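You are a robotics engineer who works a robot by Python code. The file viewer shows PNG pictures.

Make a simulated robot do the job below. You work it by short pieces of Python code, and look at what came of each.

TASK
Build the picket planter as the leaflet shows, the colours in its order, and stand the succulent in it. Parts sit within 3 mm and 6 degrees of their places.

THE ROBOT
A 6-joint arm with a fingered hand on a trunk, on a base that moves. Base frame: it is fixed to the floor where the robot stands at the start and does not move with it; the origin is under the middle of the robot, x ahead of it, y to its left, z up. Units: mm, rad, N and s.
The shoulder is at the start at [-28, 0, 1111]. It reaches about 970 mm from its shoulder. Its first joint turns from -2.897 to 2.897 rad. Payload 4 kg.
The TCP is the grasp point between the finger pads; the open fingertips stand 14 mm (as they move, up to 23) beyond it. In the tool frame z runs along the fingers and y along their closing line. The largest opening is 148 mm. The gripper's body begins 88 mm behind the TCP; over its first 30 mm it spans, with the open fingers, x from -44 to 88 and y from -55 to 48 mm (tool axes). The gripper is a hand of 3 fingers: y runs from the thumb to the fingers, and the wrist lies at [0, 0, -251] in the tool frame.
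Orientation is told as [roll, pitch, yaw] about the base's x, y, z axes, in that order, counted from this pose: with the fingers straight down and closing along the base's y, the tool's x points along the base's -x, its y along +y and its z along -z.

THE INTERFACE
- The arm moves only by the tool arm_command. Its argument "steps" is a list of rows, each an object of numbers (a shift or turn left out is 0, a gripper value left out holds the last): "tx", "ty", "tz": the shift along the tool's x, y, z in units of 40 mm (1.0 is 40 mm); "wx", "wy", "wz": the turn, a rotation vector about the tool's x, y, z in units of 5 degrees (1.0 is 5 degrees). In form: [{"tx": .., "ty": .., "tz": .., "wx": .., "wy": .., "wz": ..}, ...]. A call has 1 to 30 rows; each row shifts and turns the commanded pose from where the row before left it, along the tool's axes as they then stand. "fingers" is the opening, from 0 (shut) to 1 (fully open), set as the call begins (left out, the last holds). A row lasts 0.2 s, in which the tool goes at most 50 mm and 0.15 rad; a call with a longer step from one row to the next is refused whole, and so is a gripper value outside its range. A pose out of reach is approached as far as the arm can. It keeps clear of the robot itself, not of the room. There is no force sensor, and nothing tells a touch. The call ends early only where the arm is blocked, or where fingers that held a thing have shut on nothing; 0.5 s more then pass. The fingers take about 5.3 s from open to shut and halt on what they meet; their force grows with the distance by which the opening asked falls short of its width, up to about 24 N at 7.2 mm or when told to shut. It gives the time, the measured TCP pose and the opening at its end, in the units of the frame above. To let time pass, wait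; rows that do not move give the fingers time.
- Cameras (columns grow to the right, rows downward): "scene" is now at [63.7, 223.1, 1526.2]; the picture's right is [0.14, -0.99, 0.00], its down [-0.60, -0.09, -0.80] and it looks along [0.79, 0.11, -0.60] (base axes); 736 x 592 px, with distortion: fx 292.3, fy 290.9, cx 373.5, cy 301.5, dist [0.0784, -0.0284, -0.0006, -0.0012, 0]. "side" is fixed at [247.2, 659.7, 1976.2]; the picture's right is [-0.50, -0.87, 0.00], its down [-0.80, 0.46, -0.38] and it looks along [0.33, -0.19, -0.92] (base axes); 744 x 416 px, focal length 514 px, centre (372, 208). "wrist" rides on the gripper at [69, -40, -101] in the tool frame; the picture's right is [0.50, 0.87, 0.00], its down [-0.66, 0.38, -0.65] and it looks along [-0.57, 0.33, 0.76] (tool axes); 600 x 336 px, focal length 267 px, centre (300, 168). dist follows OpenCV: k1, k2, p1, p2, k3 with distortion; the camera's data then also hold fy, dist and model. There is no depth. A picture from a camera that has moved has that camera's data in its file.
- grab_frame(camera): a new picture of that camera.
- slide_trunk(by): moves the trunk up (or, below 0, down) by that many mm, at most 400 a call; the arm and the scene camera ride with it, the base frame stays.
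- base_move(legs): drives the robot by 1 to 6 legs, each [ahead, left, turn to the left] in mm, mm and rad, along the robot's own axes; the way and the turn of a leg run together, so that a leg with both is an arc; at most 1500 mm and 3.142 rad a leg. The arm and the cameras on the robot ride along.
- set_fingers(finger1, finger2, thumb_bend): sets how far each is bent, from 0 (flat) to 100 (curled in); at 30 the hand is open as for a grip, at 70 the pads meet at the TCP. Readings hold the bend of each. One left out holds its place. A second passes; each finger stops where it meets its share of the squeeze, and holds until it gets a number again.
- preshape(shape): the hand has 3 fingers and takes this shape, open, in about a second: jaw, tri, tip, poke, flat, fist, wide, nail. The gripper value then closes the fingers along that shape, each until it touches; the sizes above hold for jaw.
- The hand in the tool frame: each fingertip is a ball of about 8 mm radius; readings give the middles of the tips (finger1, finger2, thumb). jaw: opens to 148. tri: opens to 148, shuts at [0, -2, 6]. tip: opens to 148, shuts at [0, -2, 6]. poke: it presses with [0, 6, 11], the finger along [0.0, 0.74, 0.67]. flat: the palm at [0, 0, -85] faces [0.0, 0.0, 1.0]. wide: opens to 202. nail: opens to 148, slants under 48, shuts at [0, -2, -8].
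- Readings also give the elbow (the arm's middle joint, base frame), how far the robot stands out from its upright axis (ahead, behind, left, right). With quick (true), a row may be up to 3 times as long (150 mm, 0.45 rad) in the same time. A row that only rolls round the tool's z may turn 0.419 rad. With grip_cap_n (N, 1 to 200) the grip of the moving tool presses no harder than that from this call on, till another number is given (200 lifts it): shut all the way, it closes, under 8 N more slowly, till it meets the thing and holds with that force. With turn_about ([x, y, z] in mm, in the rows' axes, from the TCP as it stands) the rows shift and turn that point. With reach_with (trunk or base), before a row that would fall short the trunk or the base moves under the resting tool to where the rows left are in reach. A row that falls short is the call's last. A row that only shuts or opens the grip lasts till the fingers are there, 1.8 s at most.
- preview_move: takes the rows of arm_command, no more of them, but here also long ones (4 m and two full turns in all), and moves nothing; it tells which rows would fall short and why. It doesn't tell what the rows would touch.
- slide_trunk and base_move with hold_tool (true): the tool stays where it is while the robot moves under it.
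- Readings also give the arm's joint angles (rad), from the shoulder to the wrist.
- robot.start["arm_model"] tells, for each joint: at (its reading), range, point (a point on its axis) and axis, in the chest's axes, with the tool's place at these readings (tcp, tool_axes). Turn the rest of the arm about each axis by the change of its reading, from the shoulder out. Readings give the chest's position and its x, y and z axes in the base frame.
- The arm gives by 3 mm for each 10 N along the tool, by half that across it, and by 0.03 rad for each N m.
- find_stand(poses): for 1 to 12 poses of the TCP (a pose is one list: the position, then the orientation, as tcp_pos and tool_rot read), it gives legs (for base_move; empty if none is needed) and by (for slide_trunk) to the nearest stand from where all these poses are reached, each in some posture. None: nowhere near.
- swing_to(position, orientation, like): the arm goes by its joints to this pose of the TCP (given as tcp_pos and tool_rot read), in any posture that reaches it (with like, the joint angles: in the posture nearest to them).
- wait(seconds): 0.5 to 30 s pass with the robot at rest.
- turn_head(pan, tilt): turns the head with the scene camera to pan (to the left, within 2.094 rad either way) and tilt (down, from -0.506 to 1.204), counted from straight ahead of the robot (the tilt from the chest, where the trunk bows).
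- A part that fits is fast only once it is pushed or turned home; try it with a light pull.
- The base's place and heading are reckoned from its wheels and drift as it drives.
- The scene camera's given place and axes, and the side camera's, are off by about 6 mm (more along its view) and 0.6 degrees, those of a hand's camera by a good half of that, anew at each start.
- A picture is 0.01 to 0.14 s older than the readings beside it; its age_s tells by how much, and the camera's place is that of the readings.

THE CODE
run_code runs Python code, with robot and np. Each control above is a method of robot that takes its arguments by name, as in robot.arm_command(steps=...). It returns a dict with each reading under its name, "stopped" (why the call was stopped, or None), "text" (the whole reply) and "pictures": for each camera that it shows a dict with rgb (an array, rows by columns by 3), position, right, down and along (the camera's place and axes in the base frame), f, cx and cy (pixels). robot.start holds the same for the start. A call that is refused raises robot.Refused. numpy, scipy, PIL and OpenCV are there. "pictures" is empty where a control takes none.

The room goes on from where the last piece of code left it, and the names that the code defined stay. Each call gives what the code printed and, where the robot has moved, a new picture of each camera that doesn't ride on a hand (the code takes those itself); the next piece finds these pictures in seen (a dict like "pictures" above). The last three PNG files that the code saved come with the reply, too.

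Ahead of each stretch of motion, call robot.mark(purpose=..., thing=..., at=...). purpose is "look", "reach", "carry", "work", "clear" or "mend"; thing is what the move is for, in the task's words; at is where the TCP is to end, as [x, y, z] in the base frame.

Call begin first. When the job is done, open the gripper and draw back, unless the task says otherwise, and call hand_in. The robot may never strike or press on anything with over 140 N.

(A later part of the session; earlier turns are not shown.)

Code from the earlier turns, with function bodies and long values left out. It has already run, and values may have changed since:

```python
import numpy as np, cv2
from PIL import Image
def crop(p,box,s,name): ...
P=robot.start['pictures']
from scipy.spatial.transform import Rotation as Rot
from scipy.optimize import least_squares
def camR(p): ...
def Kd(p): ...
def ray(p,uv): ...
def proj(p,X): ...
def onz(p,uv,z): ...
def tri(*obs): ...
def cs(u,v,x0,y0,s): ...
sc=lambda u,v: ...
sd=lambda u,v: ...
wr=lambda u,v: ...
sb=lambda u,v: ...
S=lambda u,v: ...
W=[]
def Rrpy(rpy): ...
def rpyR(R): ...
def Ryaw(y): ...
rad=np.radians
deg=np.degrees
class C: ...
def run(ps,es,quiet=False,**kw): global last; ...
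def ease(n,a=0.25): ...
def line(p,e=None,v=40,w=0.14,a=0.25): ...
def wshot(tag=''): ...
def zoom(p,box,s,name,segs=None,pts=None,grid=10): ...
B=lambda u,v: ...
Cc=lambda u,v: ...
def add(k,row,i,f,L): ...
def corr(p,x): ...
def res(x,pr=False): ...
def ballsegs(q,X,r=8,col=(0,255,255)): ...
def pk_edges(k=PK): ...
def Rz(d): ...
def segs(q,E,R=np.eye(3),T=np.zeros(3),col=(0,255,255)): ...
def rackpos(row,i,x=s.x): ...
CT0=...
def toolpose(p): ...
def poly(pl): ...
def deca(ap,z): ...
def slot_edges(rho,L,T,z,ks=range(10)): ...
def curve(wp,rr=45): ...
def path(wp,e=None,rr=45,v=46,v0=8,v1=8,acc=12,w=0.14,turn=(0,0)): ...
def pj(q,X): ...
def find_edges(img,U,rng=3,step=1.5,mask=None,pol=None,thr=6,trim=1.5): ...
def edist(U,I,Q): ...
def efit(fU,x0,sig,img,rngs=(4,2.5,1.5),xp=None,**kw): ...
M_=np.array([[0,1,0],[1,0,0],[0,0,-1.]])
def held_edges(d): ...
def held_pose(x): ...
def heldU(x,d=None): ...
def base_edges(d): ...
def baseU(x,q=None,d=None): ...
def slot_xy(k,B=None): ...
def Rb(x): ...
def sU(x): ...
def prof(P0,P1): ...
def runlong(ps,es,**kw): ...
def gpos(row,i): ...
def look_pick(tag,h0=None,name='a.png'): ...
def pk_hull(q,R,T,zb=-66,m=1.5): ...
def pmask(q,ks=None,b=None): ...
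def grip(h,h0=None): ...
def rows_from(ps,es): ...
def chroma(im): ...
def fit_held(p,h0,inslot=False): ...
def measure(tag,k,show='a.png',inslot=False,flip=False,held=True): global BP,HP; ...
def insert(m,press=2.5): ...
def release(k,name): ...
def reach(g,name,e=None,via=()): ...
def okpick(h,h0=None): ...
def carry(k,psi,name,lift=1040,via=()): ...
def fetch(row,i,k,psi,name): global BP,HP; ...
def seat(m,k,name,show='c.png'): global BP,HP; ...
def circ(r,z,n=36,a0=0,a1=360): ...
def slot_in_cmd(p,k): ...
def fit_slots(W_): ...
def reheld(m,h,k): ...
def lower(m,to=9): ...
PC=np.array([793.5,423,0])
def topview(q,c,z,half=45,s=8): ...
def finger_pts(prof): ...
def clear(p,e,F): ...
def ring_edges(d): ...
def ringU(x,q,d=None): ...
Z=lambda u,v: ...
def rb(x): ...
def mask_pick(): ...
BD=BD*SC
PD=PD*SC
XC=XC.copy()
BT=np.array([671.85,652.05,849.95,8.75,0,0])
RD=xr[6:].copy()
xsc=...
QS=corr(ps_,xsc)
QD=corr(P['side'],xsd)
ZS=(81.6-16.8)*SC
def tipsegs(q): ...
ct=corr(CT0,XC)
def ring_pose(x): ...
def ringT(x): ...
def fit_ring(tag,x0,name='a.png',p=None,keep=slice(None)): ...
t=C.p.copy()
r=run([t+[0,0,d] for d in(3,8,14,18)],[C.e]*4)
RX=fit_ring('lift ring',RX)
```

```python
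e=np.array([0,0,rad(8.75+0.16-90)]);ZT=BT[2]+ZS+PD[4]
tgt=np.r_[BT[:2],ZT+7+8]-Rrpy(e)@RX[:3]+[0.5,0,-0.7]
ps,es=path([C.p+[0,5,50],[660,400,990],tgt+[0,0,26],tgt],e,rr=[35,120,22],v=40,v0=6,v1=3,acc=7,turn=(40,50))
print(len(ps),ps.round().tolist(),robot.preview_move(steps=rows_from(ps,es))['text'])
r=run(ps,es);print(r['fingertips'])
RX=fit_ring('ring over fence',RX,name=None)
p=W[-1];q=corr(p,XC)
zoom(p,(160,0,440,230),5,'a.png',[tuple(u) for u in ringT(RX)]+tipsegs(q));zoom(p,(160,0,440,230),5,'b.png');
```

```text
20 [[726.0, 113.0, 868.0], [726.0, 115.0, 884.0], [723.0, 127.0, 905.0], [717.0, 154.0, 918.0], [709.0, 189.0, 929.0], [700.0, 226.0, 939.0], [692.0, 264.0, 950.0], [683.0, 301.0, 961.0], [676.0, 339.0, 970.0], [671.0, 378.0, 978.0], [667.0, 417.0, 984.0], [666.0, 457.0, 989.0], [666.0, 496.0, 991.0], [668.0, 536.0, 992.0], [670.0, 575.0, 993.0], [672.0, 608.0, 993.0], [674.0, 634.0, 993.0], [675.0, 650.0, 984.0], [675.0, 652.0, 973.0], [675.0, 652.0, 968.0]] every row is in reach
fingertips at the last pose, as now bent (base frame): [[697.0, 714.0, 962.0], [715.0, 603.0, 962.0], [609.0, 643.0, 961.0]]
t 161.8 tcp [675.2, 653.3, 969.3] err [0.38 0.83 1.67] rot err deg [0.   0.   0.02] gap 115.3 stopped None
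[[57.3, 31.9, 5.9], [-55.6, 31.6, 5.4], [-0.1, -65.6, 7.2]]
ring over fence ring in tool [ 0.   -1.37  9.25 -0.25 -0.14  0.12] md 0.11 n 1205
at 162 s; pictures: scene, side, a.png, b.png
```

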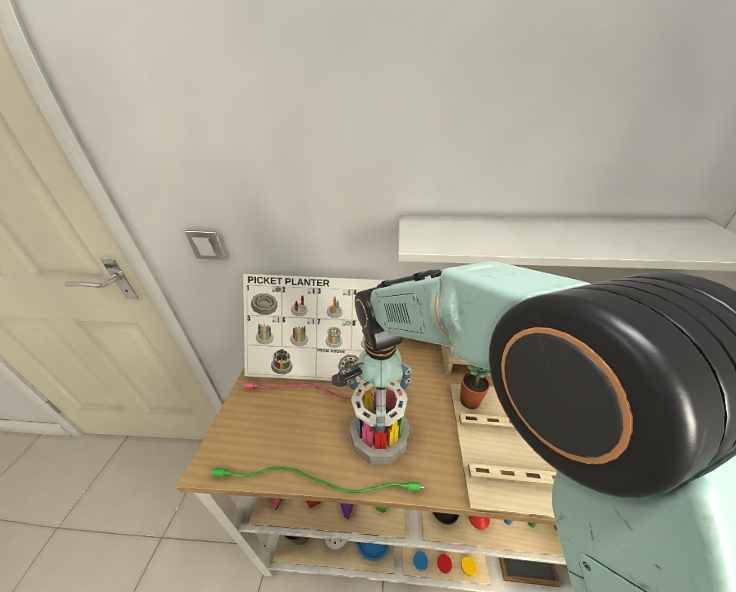

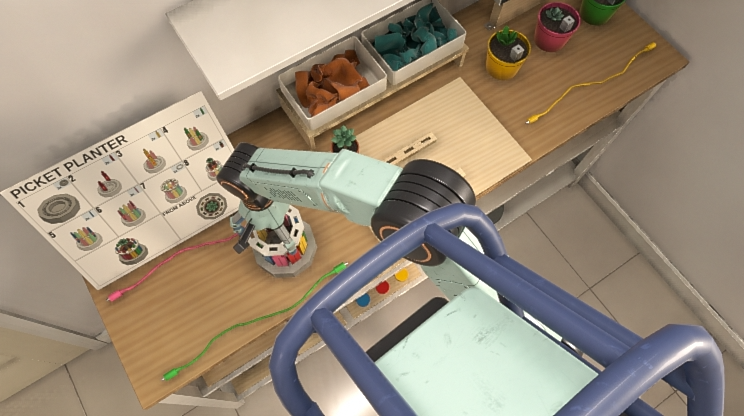

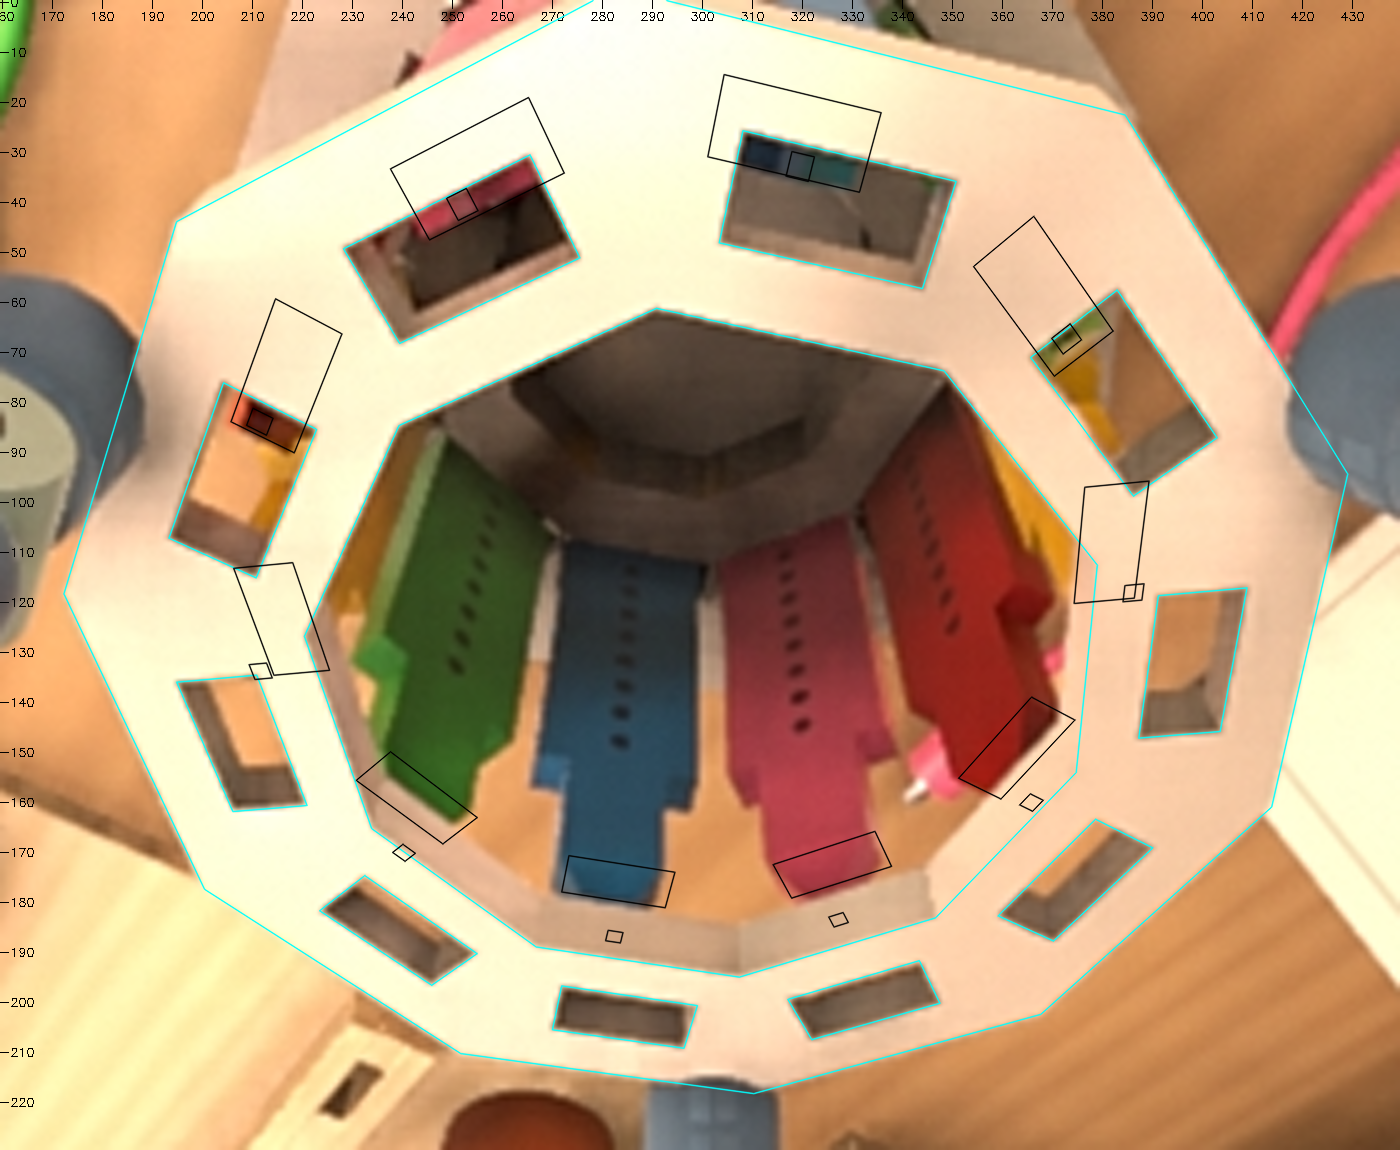

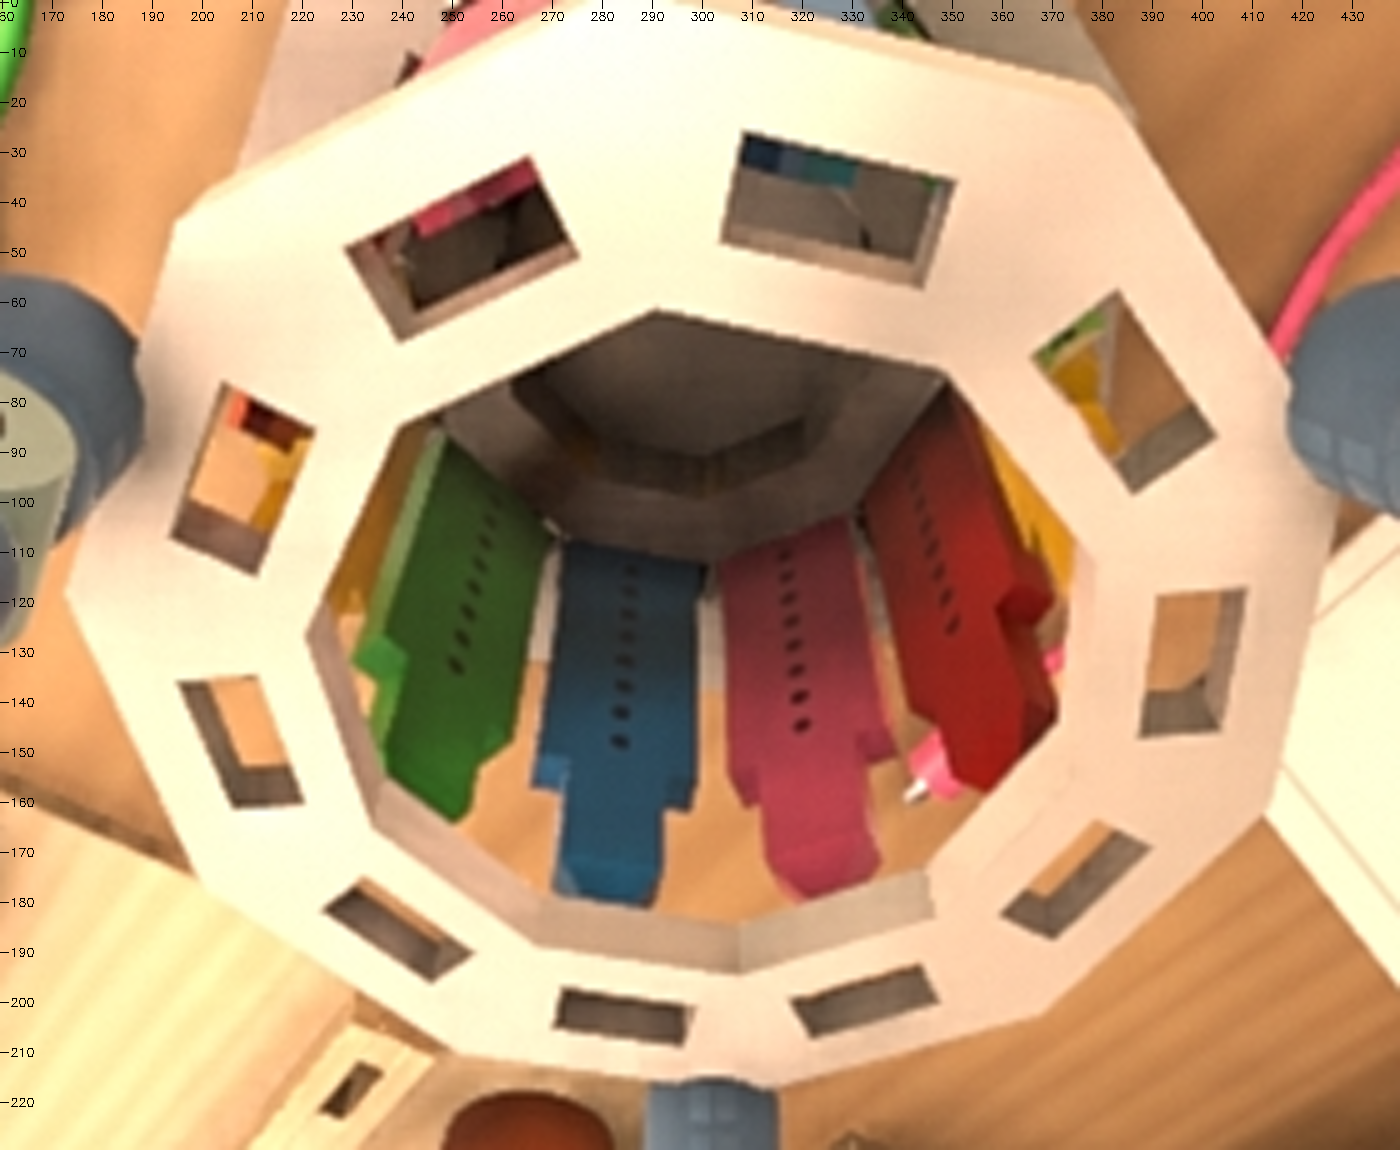

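```python
Z=lambda u,v:cs(u,v,160,0,5);w_,t_,n_,zt_,zp_=PD[:5]
L=[(5,0,0,zp_,252,420),(4,0,0,zp_,458,205),(3,0,0,zp_,793,167),(2,0,0,zp_,1060,335),(8,t_,-w_,0,531,787),(8,-t_,-w_,0,538,752),(8,t_,w_,0,691,812),(9,t_,w_,0,896,753),(9,-t_,w_,0,884,728),(9,t_,-w_,0,743,809),(0,-t_,w_,0,1019,578),(0,t_,w_,0,1055,600),(0,-t_,n_,0,995,608),(7,t_,-w_,0,351,660),(7,-t_,-w_,0,381,633),(7,-t_,-n_,0,407,658)]
XM=np.array([Rz(36*k)@[BD[0]+a,b,ZS+z] for k,a,b,z,u,v in L]);UV=np.array([Z(l[4],l[5]) for l in L])
sf=least_squares(lambda x:np.r_[((pj(q,XM@Rb(x).T+x[:3])-UV)/0.7).ravel(),(x-BT)/[1.5,1.5,1.5,.3,.2,.2]],BT)
print(sf.x,(pj(q,XM@Rb(sf.x).T+sf.x[:3])-UV).T)
R,T=toolpose(p);Rr,Tr=ring_pose(RX);top=sf.x[:3]+Rb(sf.x)@[0,0,ZS+zp_]
off=R@(Tr+Rr@[0,0,-8])+T-top;ro=deg(Rot.from_matrix(R@Rr@Rb(sf.x).T).as_rotvec());print('ring underside - tips',off,ro)
```

```text
[670.87 651.61 849.08   8.46   0.09   0.23] [[ 0.3  -0.42 -0.13 -0.66  0.37  0.21 -0.05  0.51 -0.06  0.73 -0.52  0.29 -0.29 -0.15  0.22  0.46]
 [-0.59 -0.68 -0.31  0.61  0.18  0.04  0.39  1.14 -0.77  0.12  0.17  0.32 -0.39  0.52  0.28 -0.29]]
ring underside - tips [1.9  2.1  7.43] [-0.03 -0.42  0.3 ]
at 162 s; pictures: none, as the robot has not moved
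```

```python
t=C.p-off*[1,1,0];e=C.e+rad([0.15,0,-0.2])
r=run([t-[0,0,d] for d in(1,3,6,9,12,14)],[e]*6);print(r['fingertips'])
RX=fit_ring('ring on tips',RX,name=None)
p=W[-1];q=corr(p,XC);zoom(p,(160,0,440,230),5,'b.png');
```

```text
t 163.4 tcp [674.4, 651.2, 954.2] err [1.49 0.83 0.57] rot err deg [0.11 0.05 0.22] gap 114.6 stopped None
[[56.5, 32.6, 5.9], [-57.7, 33.3, 5.4], [-0.1, -65.6, 7.2]]
ring on tips ring in tool [-0.21 -0.99  8.96  0.17 -0.16  0.35] md 0.11 n 1225
at 163 s; pictures: scene, side, b.png
```

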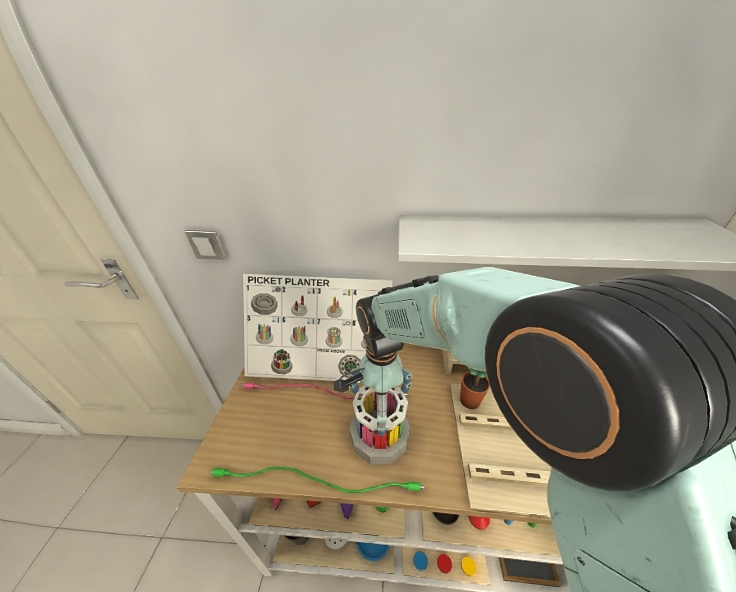

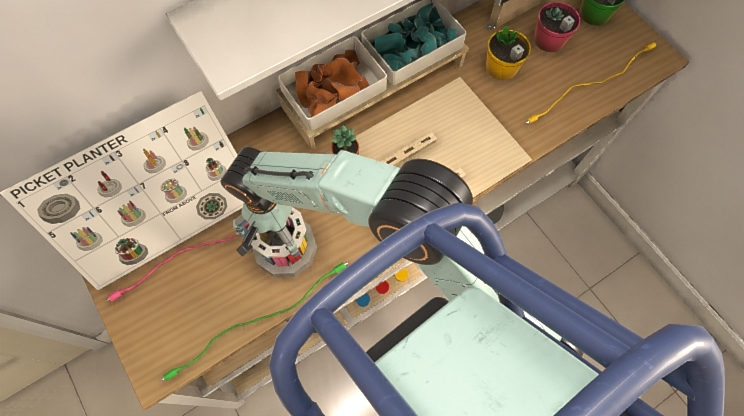

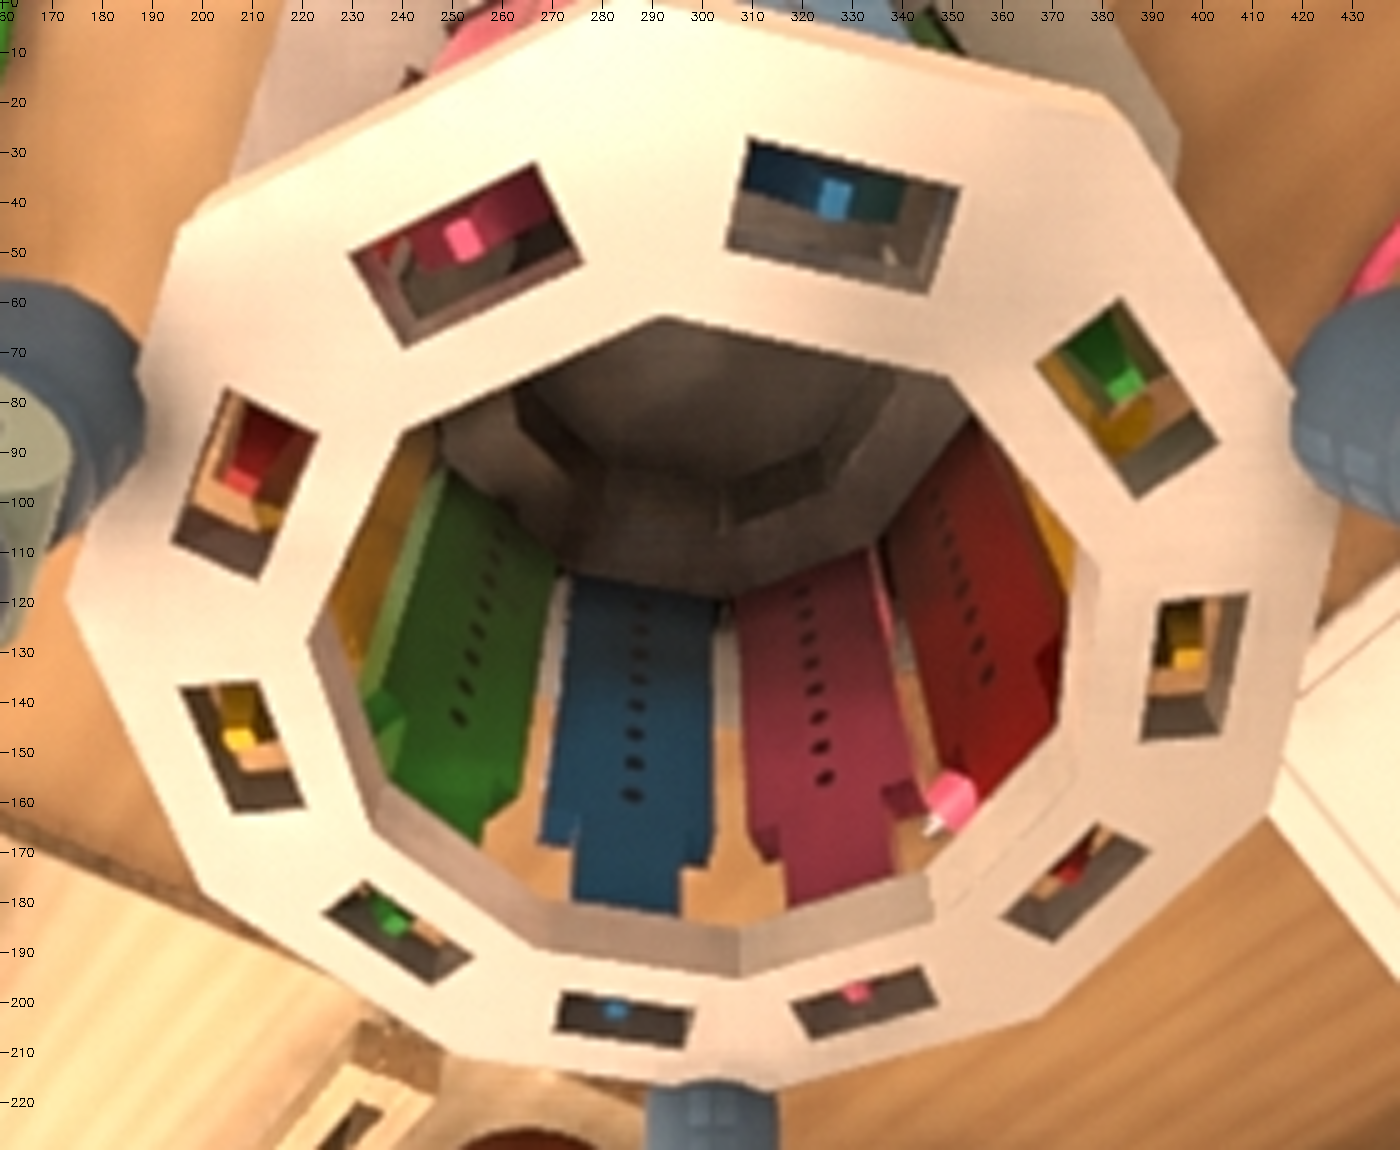

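```python
TP={5:(243,477),4:(464,241),3:(835,200),2:(1124,386),1:(1187,661),0:(1069,873),9:(857,993),8:(615,1010),7:(393,922),6:(240,741)}
def tipfit(TP,RX):
    Rr,Tr=ring_pose(RX);ks=list(TP);UV=np.array([Z(*TP[k]) for k in ks])
    f=lambda x:(pj(ct,np.array([Rz(36*k+x[3])@[BD[0],0,0]+x[:3] for k in ks])@Rr.T+Tr)-UV).ravel()
    s_=least_squares(f,[0,0,0,0]);print('tips rel. ring top',s_.x,s_.fun.reshape(-1,2).T);return s_.x
x=tipfit(TP,RX);Rr,Tr=ring_pose(RX)
d=Rrpy(C.e)@Rr@np.r_[x[:2],0];assert np.linalg.norm(d)<2
D=zp_-8-x[2];print(d,D)
t=C.p+d;e=C.e+[0,0,rad(x[3])]
robot.mark(purpose="work",thing="top ring",at=(t-[0,0,D]).round().tolist())
r=run([t-[0,0,a] for a in(1.5,4,7,11,16,20,D-1,D+1.5)],[e]*8);print(r['fingertips'])
RX=fit_ring('ring down',RX,name=None,keep=slice(40,60))
p=W[-1];q=corr(p,XC);zoom(p,(160,0,440,250),5,'b.png');
R,T=toolpose(p);print('ring top z',(R@RX[:3]+T),'expected',BT[2]+ZS+8)
```

```text
tips rel. ring top [-0.88  0.64 -0.91 -0.16] [[-0.99 -0.41  0.35  0.02 -0.14 -0.09  0.39  0.88  0.38  0.02]
 [-0.59  0.11  0.5   0.83 -0.56  0.23 -0.05 -0.14  0.35 -0.91]]
[-0.97  0.5  -0.  ] 24.21799377363411
t 165.3 tcp [672.7, 651.1, 929.9] err [0.76 0.23 1.99] rot err deg [ 0.09  0.17 -0.2 ] gap 115.0 stopped None
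[[56.5, 32.6, 5.9], [-57.7, 33.3, 5.4], [0.3, -64.9, 6.9]]
ring down ring in tool [-0.33 -0.79  8.93  0.27 -0.23  0.35] md 0.11 n 622
ring top z [672.33 650.4  920.37] expected 920.7412
at 165 s; pictures: scene, side, b.png
```

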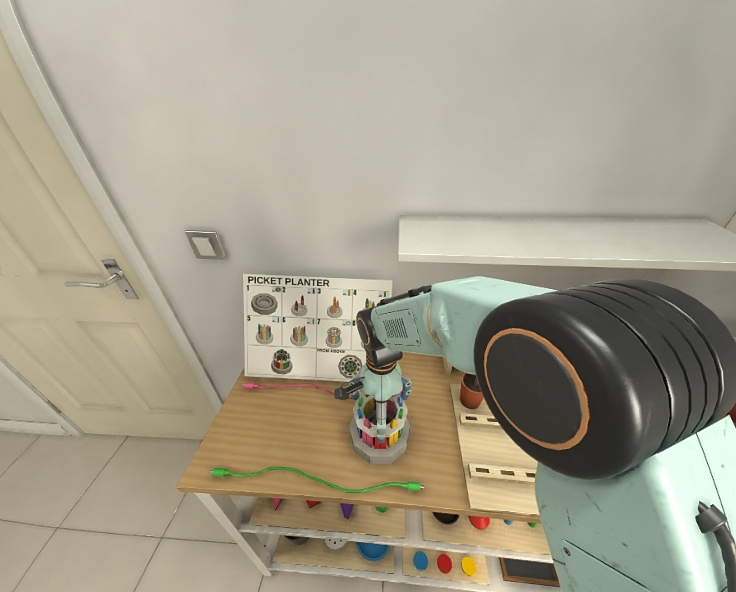

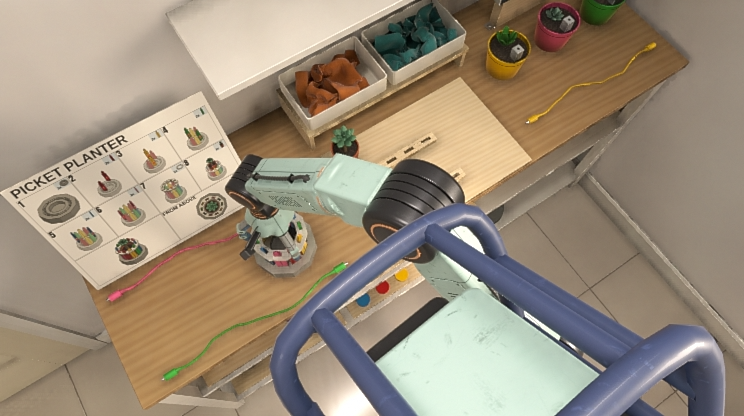

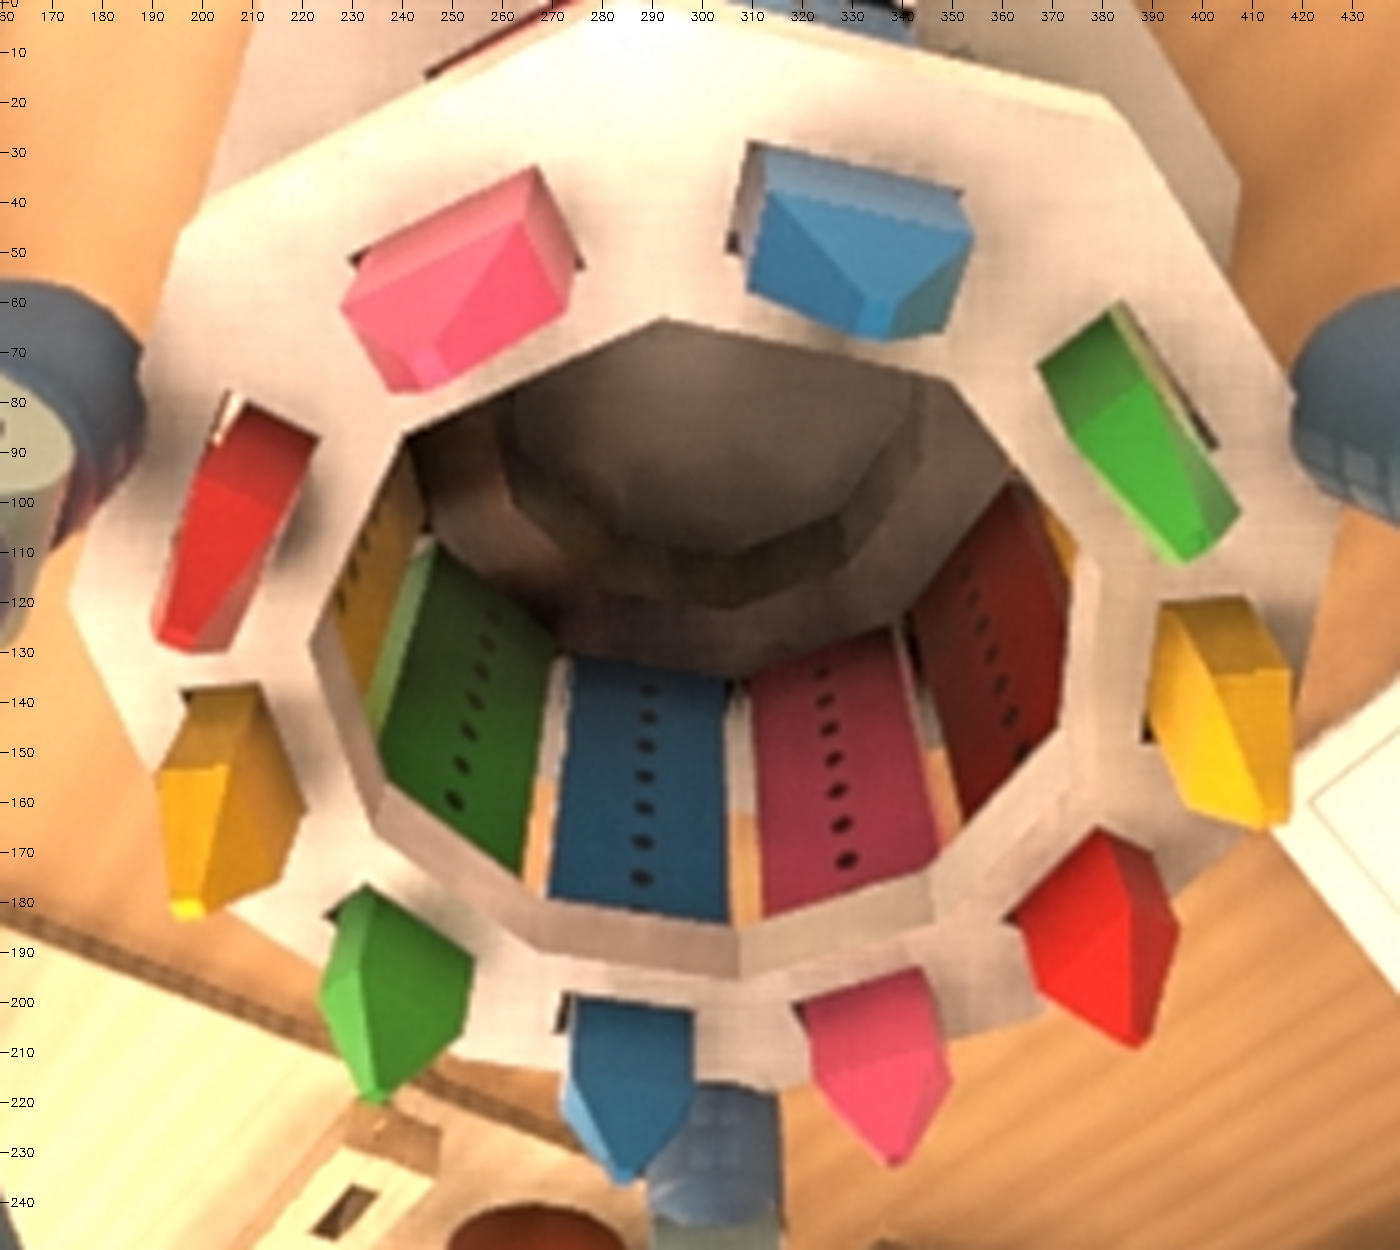

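```python
TP={5:(177,638),4:(424,366),3:(878,318),2:(1181,546),1:(1272,820),0:(1136,1042),9:(893,1162),8:(622,1178),7:(375,1096),6:(187,909)}
x=tipfit(TP,RX);pa=W[-1]
t=C.p.copy();r=run([t-[0,0,a] for a in(2,3.5)],[C.e]*2)
RX2=fit_ring('ring pressed',RX,name=None,keep=slice(40,60));pb=W[-1]
pts=np.array([Z(*TP[k]) for k in TP],np.float32)
ga,gb=[cv2.cvtColor(np.ascontiguousarray(a['rgb']),cv2.COLOR_RGB2GRAY) for a in(pa,pb)]
n,st,er=cv2.calcOpticalFlowPyrLK(ga,gb,pts,None,winSize=(9,9),maxLevel=1)
tipfit({k:tuple((u-[160,0]+.5)*5-.5) for k,u in zip(TP,n)},RX2)
zoom(pb,(160,0,440,250),4,'b.png');
```

```text
tips rel. ring top [ 0.26  0.   22.62  0.42] [[-1.02  0.12 -1.54  5.16 -0.65 -1.78 -0.65  0.2  -0.9   0.2 ]
 [-0.7   2.45  2.3  -2.59 -0.58 -0.7  -0.79 -0.28 -0.24 -0.14]]
t 166.0 tcp [672.5, 651.3, 930.3] err [0.56 0.43 5.89] rot err deg [ 0.13 -0.12 -0.2 ] gap 115.0 stopped None
ring pressed ring in tool [-0.3  -0.74  8.05  0.43 -0.28  0.27] md 0.12 n 634
tips rel. ring top [ 0.25 -0.12 22.82  0.34] [[-1.02  0.   -1.09  5.01 -1.11 -1.86 -0.68  0.24 -0.83  0.41]
 [-0.93  2.36  2.25 -2.84 -0.47 -0.92 -0.66 -0.11  0.08  0.19]]
at 166 s; pictures: scene, side, b.png
```

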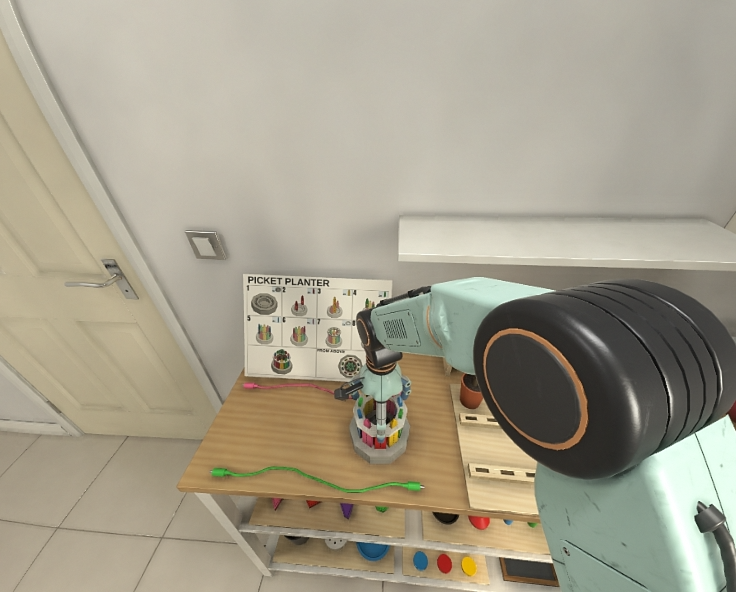

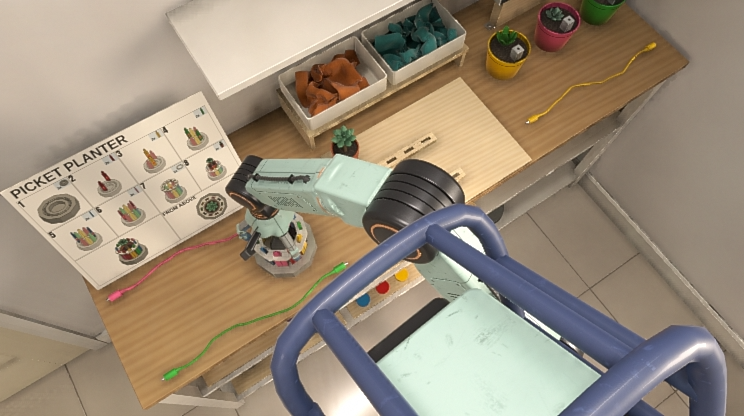

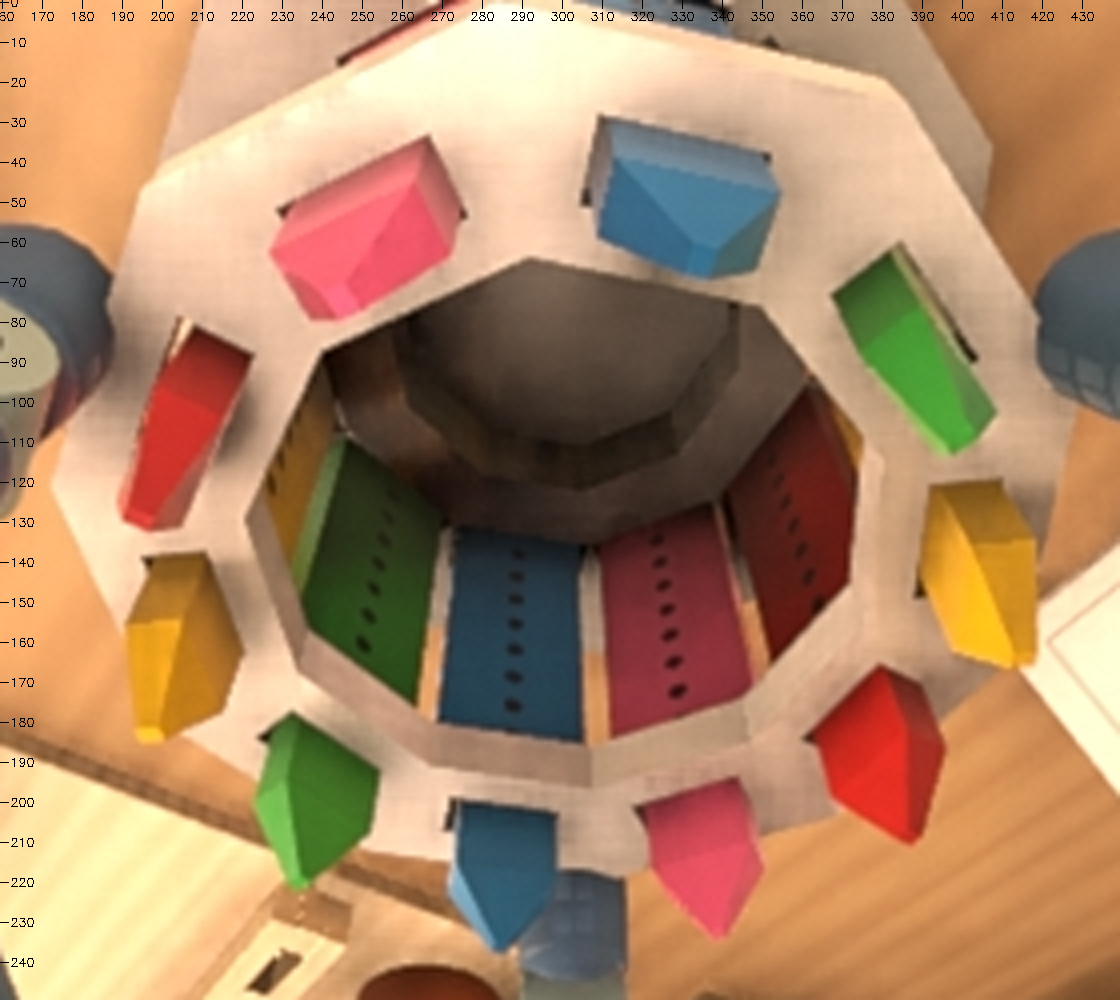

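```python
now={k:seen[k] for k in('scene','side')}
R,T=toolpose(W[-1]);wc=T+R@[0,0,-251]
im=np.hstack([zoom(now['scene'],(385,205,465,285),8,None),zoom(now['side'],(180,50,260,130),8,None)]);Image.fromarray(im).save('a.png')
uc=proj(QS,wc)[0].astype(int);ud=proj(QD,wc)[0].astype(int)
im=np.hstack([zoom(now['scene'],(uc[0]-50,uc[1]-50,uc[0]+50,uc[1]+70),7,None,ballsegs(QS,wc,45)),zoom(now['side'],(ud[0]-50,ud[1]-50,ud[0]+50,ud[1]+70),7,None,ballsegs(QD,wc,45))]);Image.fromarray(im).save('b.png')
wc0=np.array([392.9,-102,1081.6+251])
im=np.hstack([zoom(P['scene'],(636,235,736,355),7,None,ballsegs(corr(P['scene'],xsc),wc0,45)),zoom(P['side'],(644,20,744,140),7,None,ballsegs(P['side'],wc0,45))]);Image.fromarray(im).save('c.png')
```

```text
at 166 s; pictures: a.png, b.png, c.png
```

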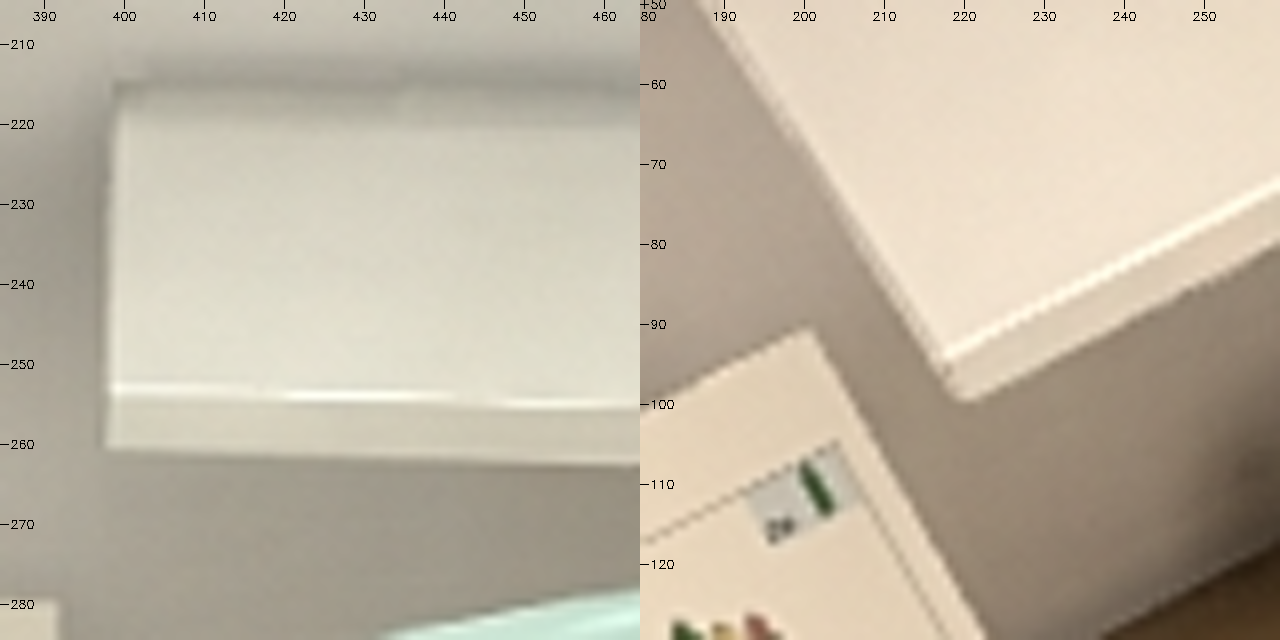

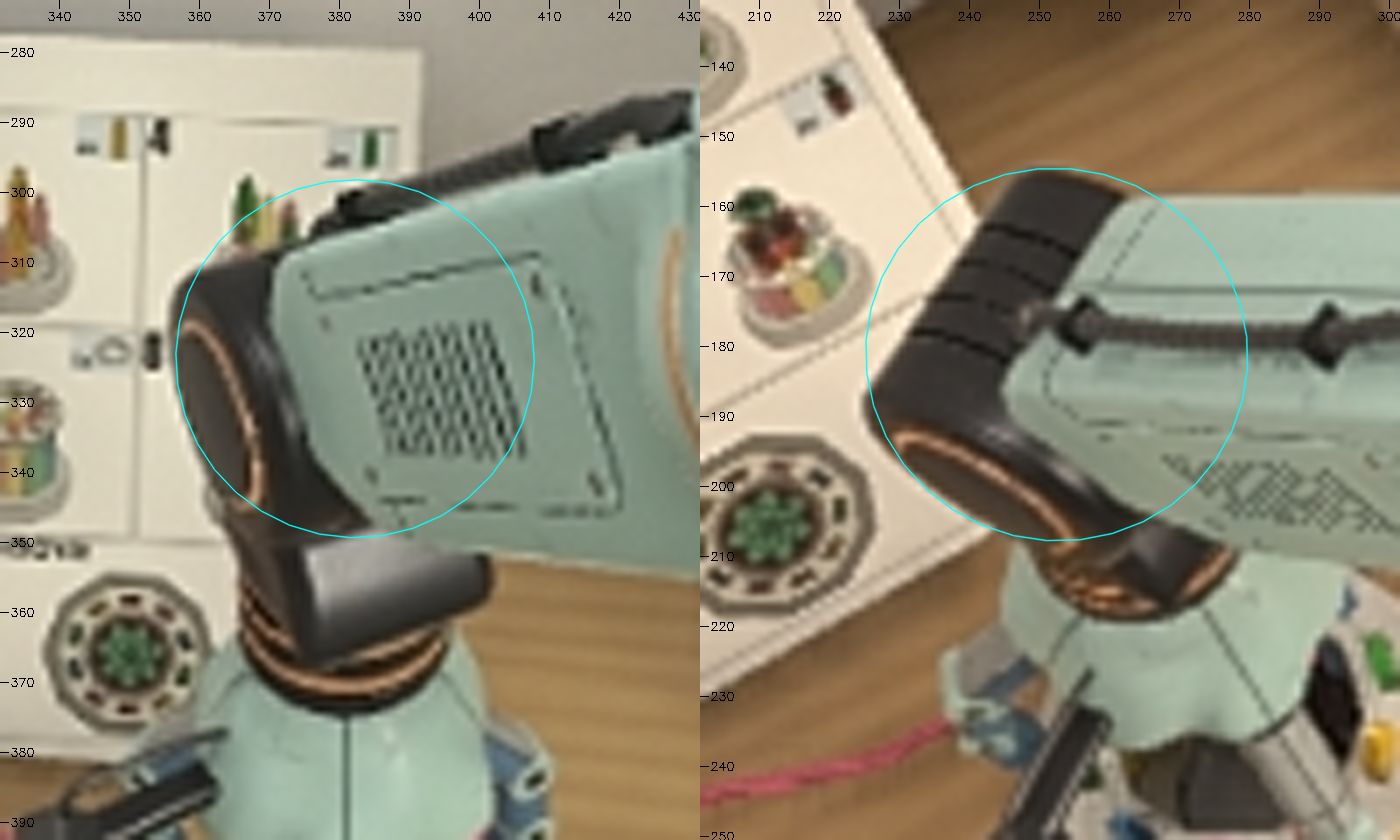

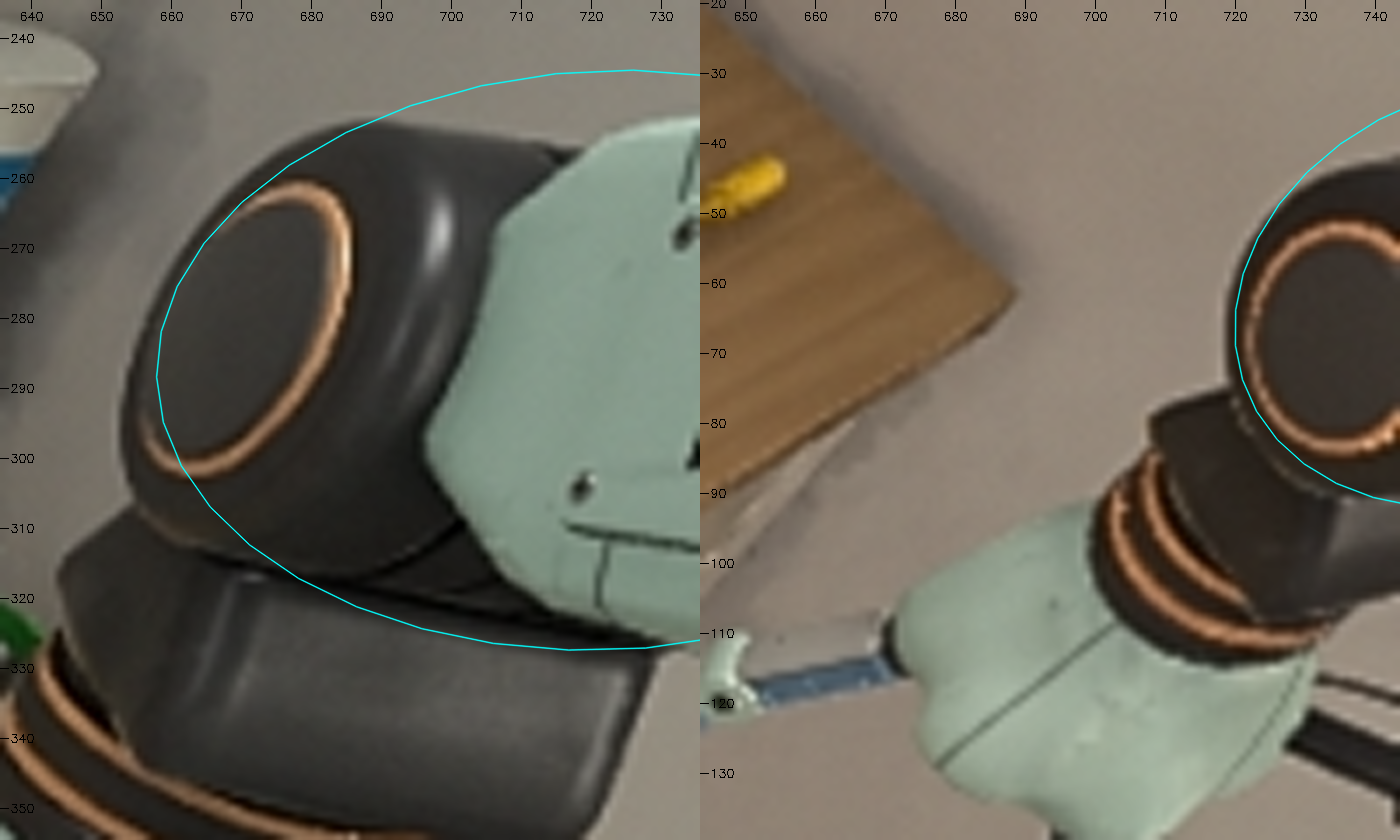

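```python
st=tri((QS,np.array([398,252.7])),(QD,np.array([217,94.5])));sbm=tri((QS,np.array([397.7,260.5])),(QD,np.array([219.7,100])));print(st,sbm)
SH=sbm[0];nS=Rz(3.3)[:,0]
def shelf_clear(p,e):
    R=Rrpy(e);o=[]
    for z,rr_ in((-251,38),(-205,50),(-120,55)):
        c=p+R@[0,0,z];dx=(SH-c)@nS;dz=max(SH[2]-c[2],c[2]-SH[2]-20,0);o.append(np.hypot(max(dx,0),dz)-rr_)
    return min(o)
# pot fit in the close views
def potU(x,q):
    c=np.r_[x[:2],0];return pj(q,circ(x[3],x[2],48)+c)
ims=[]
for tag,box in(('at green2',(315,150,435,310)),('at pink2',(335,0,600,280)),('fence',(320,180,410,320))):
    p=[w for w in W if w['tag']==tag][0];q=corr(p,XC)
    E=np.r_[circ(24.5,825),circ(33,905),circ(6,897),circ(6,947),circ(29,958)]
    ims.append(zoom(p,box,840/(box[3]-box[1]),None,segs(q,E,T=PC)))
Image.fromarray(np.hstack(ims)).save('a.png')
FW=finger_pts([(76,6),(82,-12),(77,-42),(38,-85)]);FM=finger_pts([(55,6),(66,-9),(68,-41),(38,-85)])
EP=np.array([0,0,rad(7.3-90)]);g=np.array([793.3,423,926.])
sv=C.p.copy();C.p=C.p+[0,0,5]
ps,es=path([C.p*[1,1,0]+[0,0,990],[672,520,985],[680,425,935],g],EP,rr=[25,50,60],v=40,v1=4,acc=9,turn=(60,60));C.p=sv
print(len(ps),ps.round().tolist());print([round(shelf_clear(a,b)) for a,b in zip(ps,es)],[round(min(clear(a,b,FW),clear(a,b,FM))) for a,b in zip(ps,es)])
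print([round(shelf_clear(g+d,EP)) for d in([0,0,0],[0,0,8],[-8,0,18],[-20,0,28],[-50,30,60],[-80,60,130])])
```

```text
(array([ 810.32,  635.85, 1248.62]), [array([ 0.2, -0. ]), array([-0.2,  0.1])]) (array([ 812.27,  635.68, 1230.01]), [array([ 0.2, -0. ]), array([-0.2,  0.1])])
13 [[672.0, 651.0, 942.0], [672.0, 651.0, 963.0], [672.0, 637.0, 988.0], [672.0, 599.0, 988.0], [672.0, 560.0, 986.0], [673.0, 521.0, 979.0], [675.0, 484.0, 966.0], [682.0, 450.0, 948.0], [711.0, 428.0, 934.0], [744.0, 424.0, 930.0], [769.0, 423.0, 928.0], [786.0, 423.0, 927.0], [793.0, 423.0, 926.0]]
[107, 103, 95, 97, 100, 103, 107, 106, 83, 56, 37, 27, 23] [140, 141, 134, 102, 72, 50, 32, 35, 25, 18, 17, 26, 28]
[23, 17, 15, 19, 38, 58]
at 166 s; pictures: a.png
```

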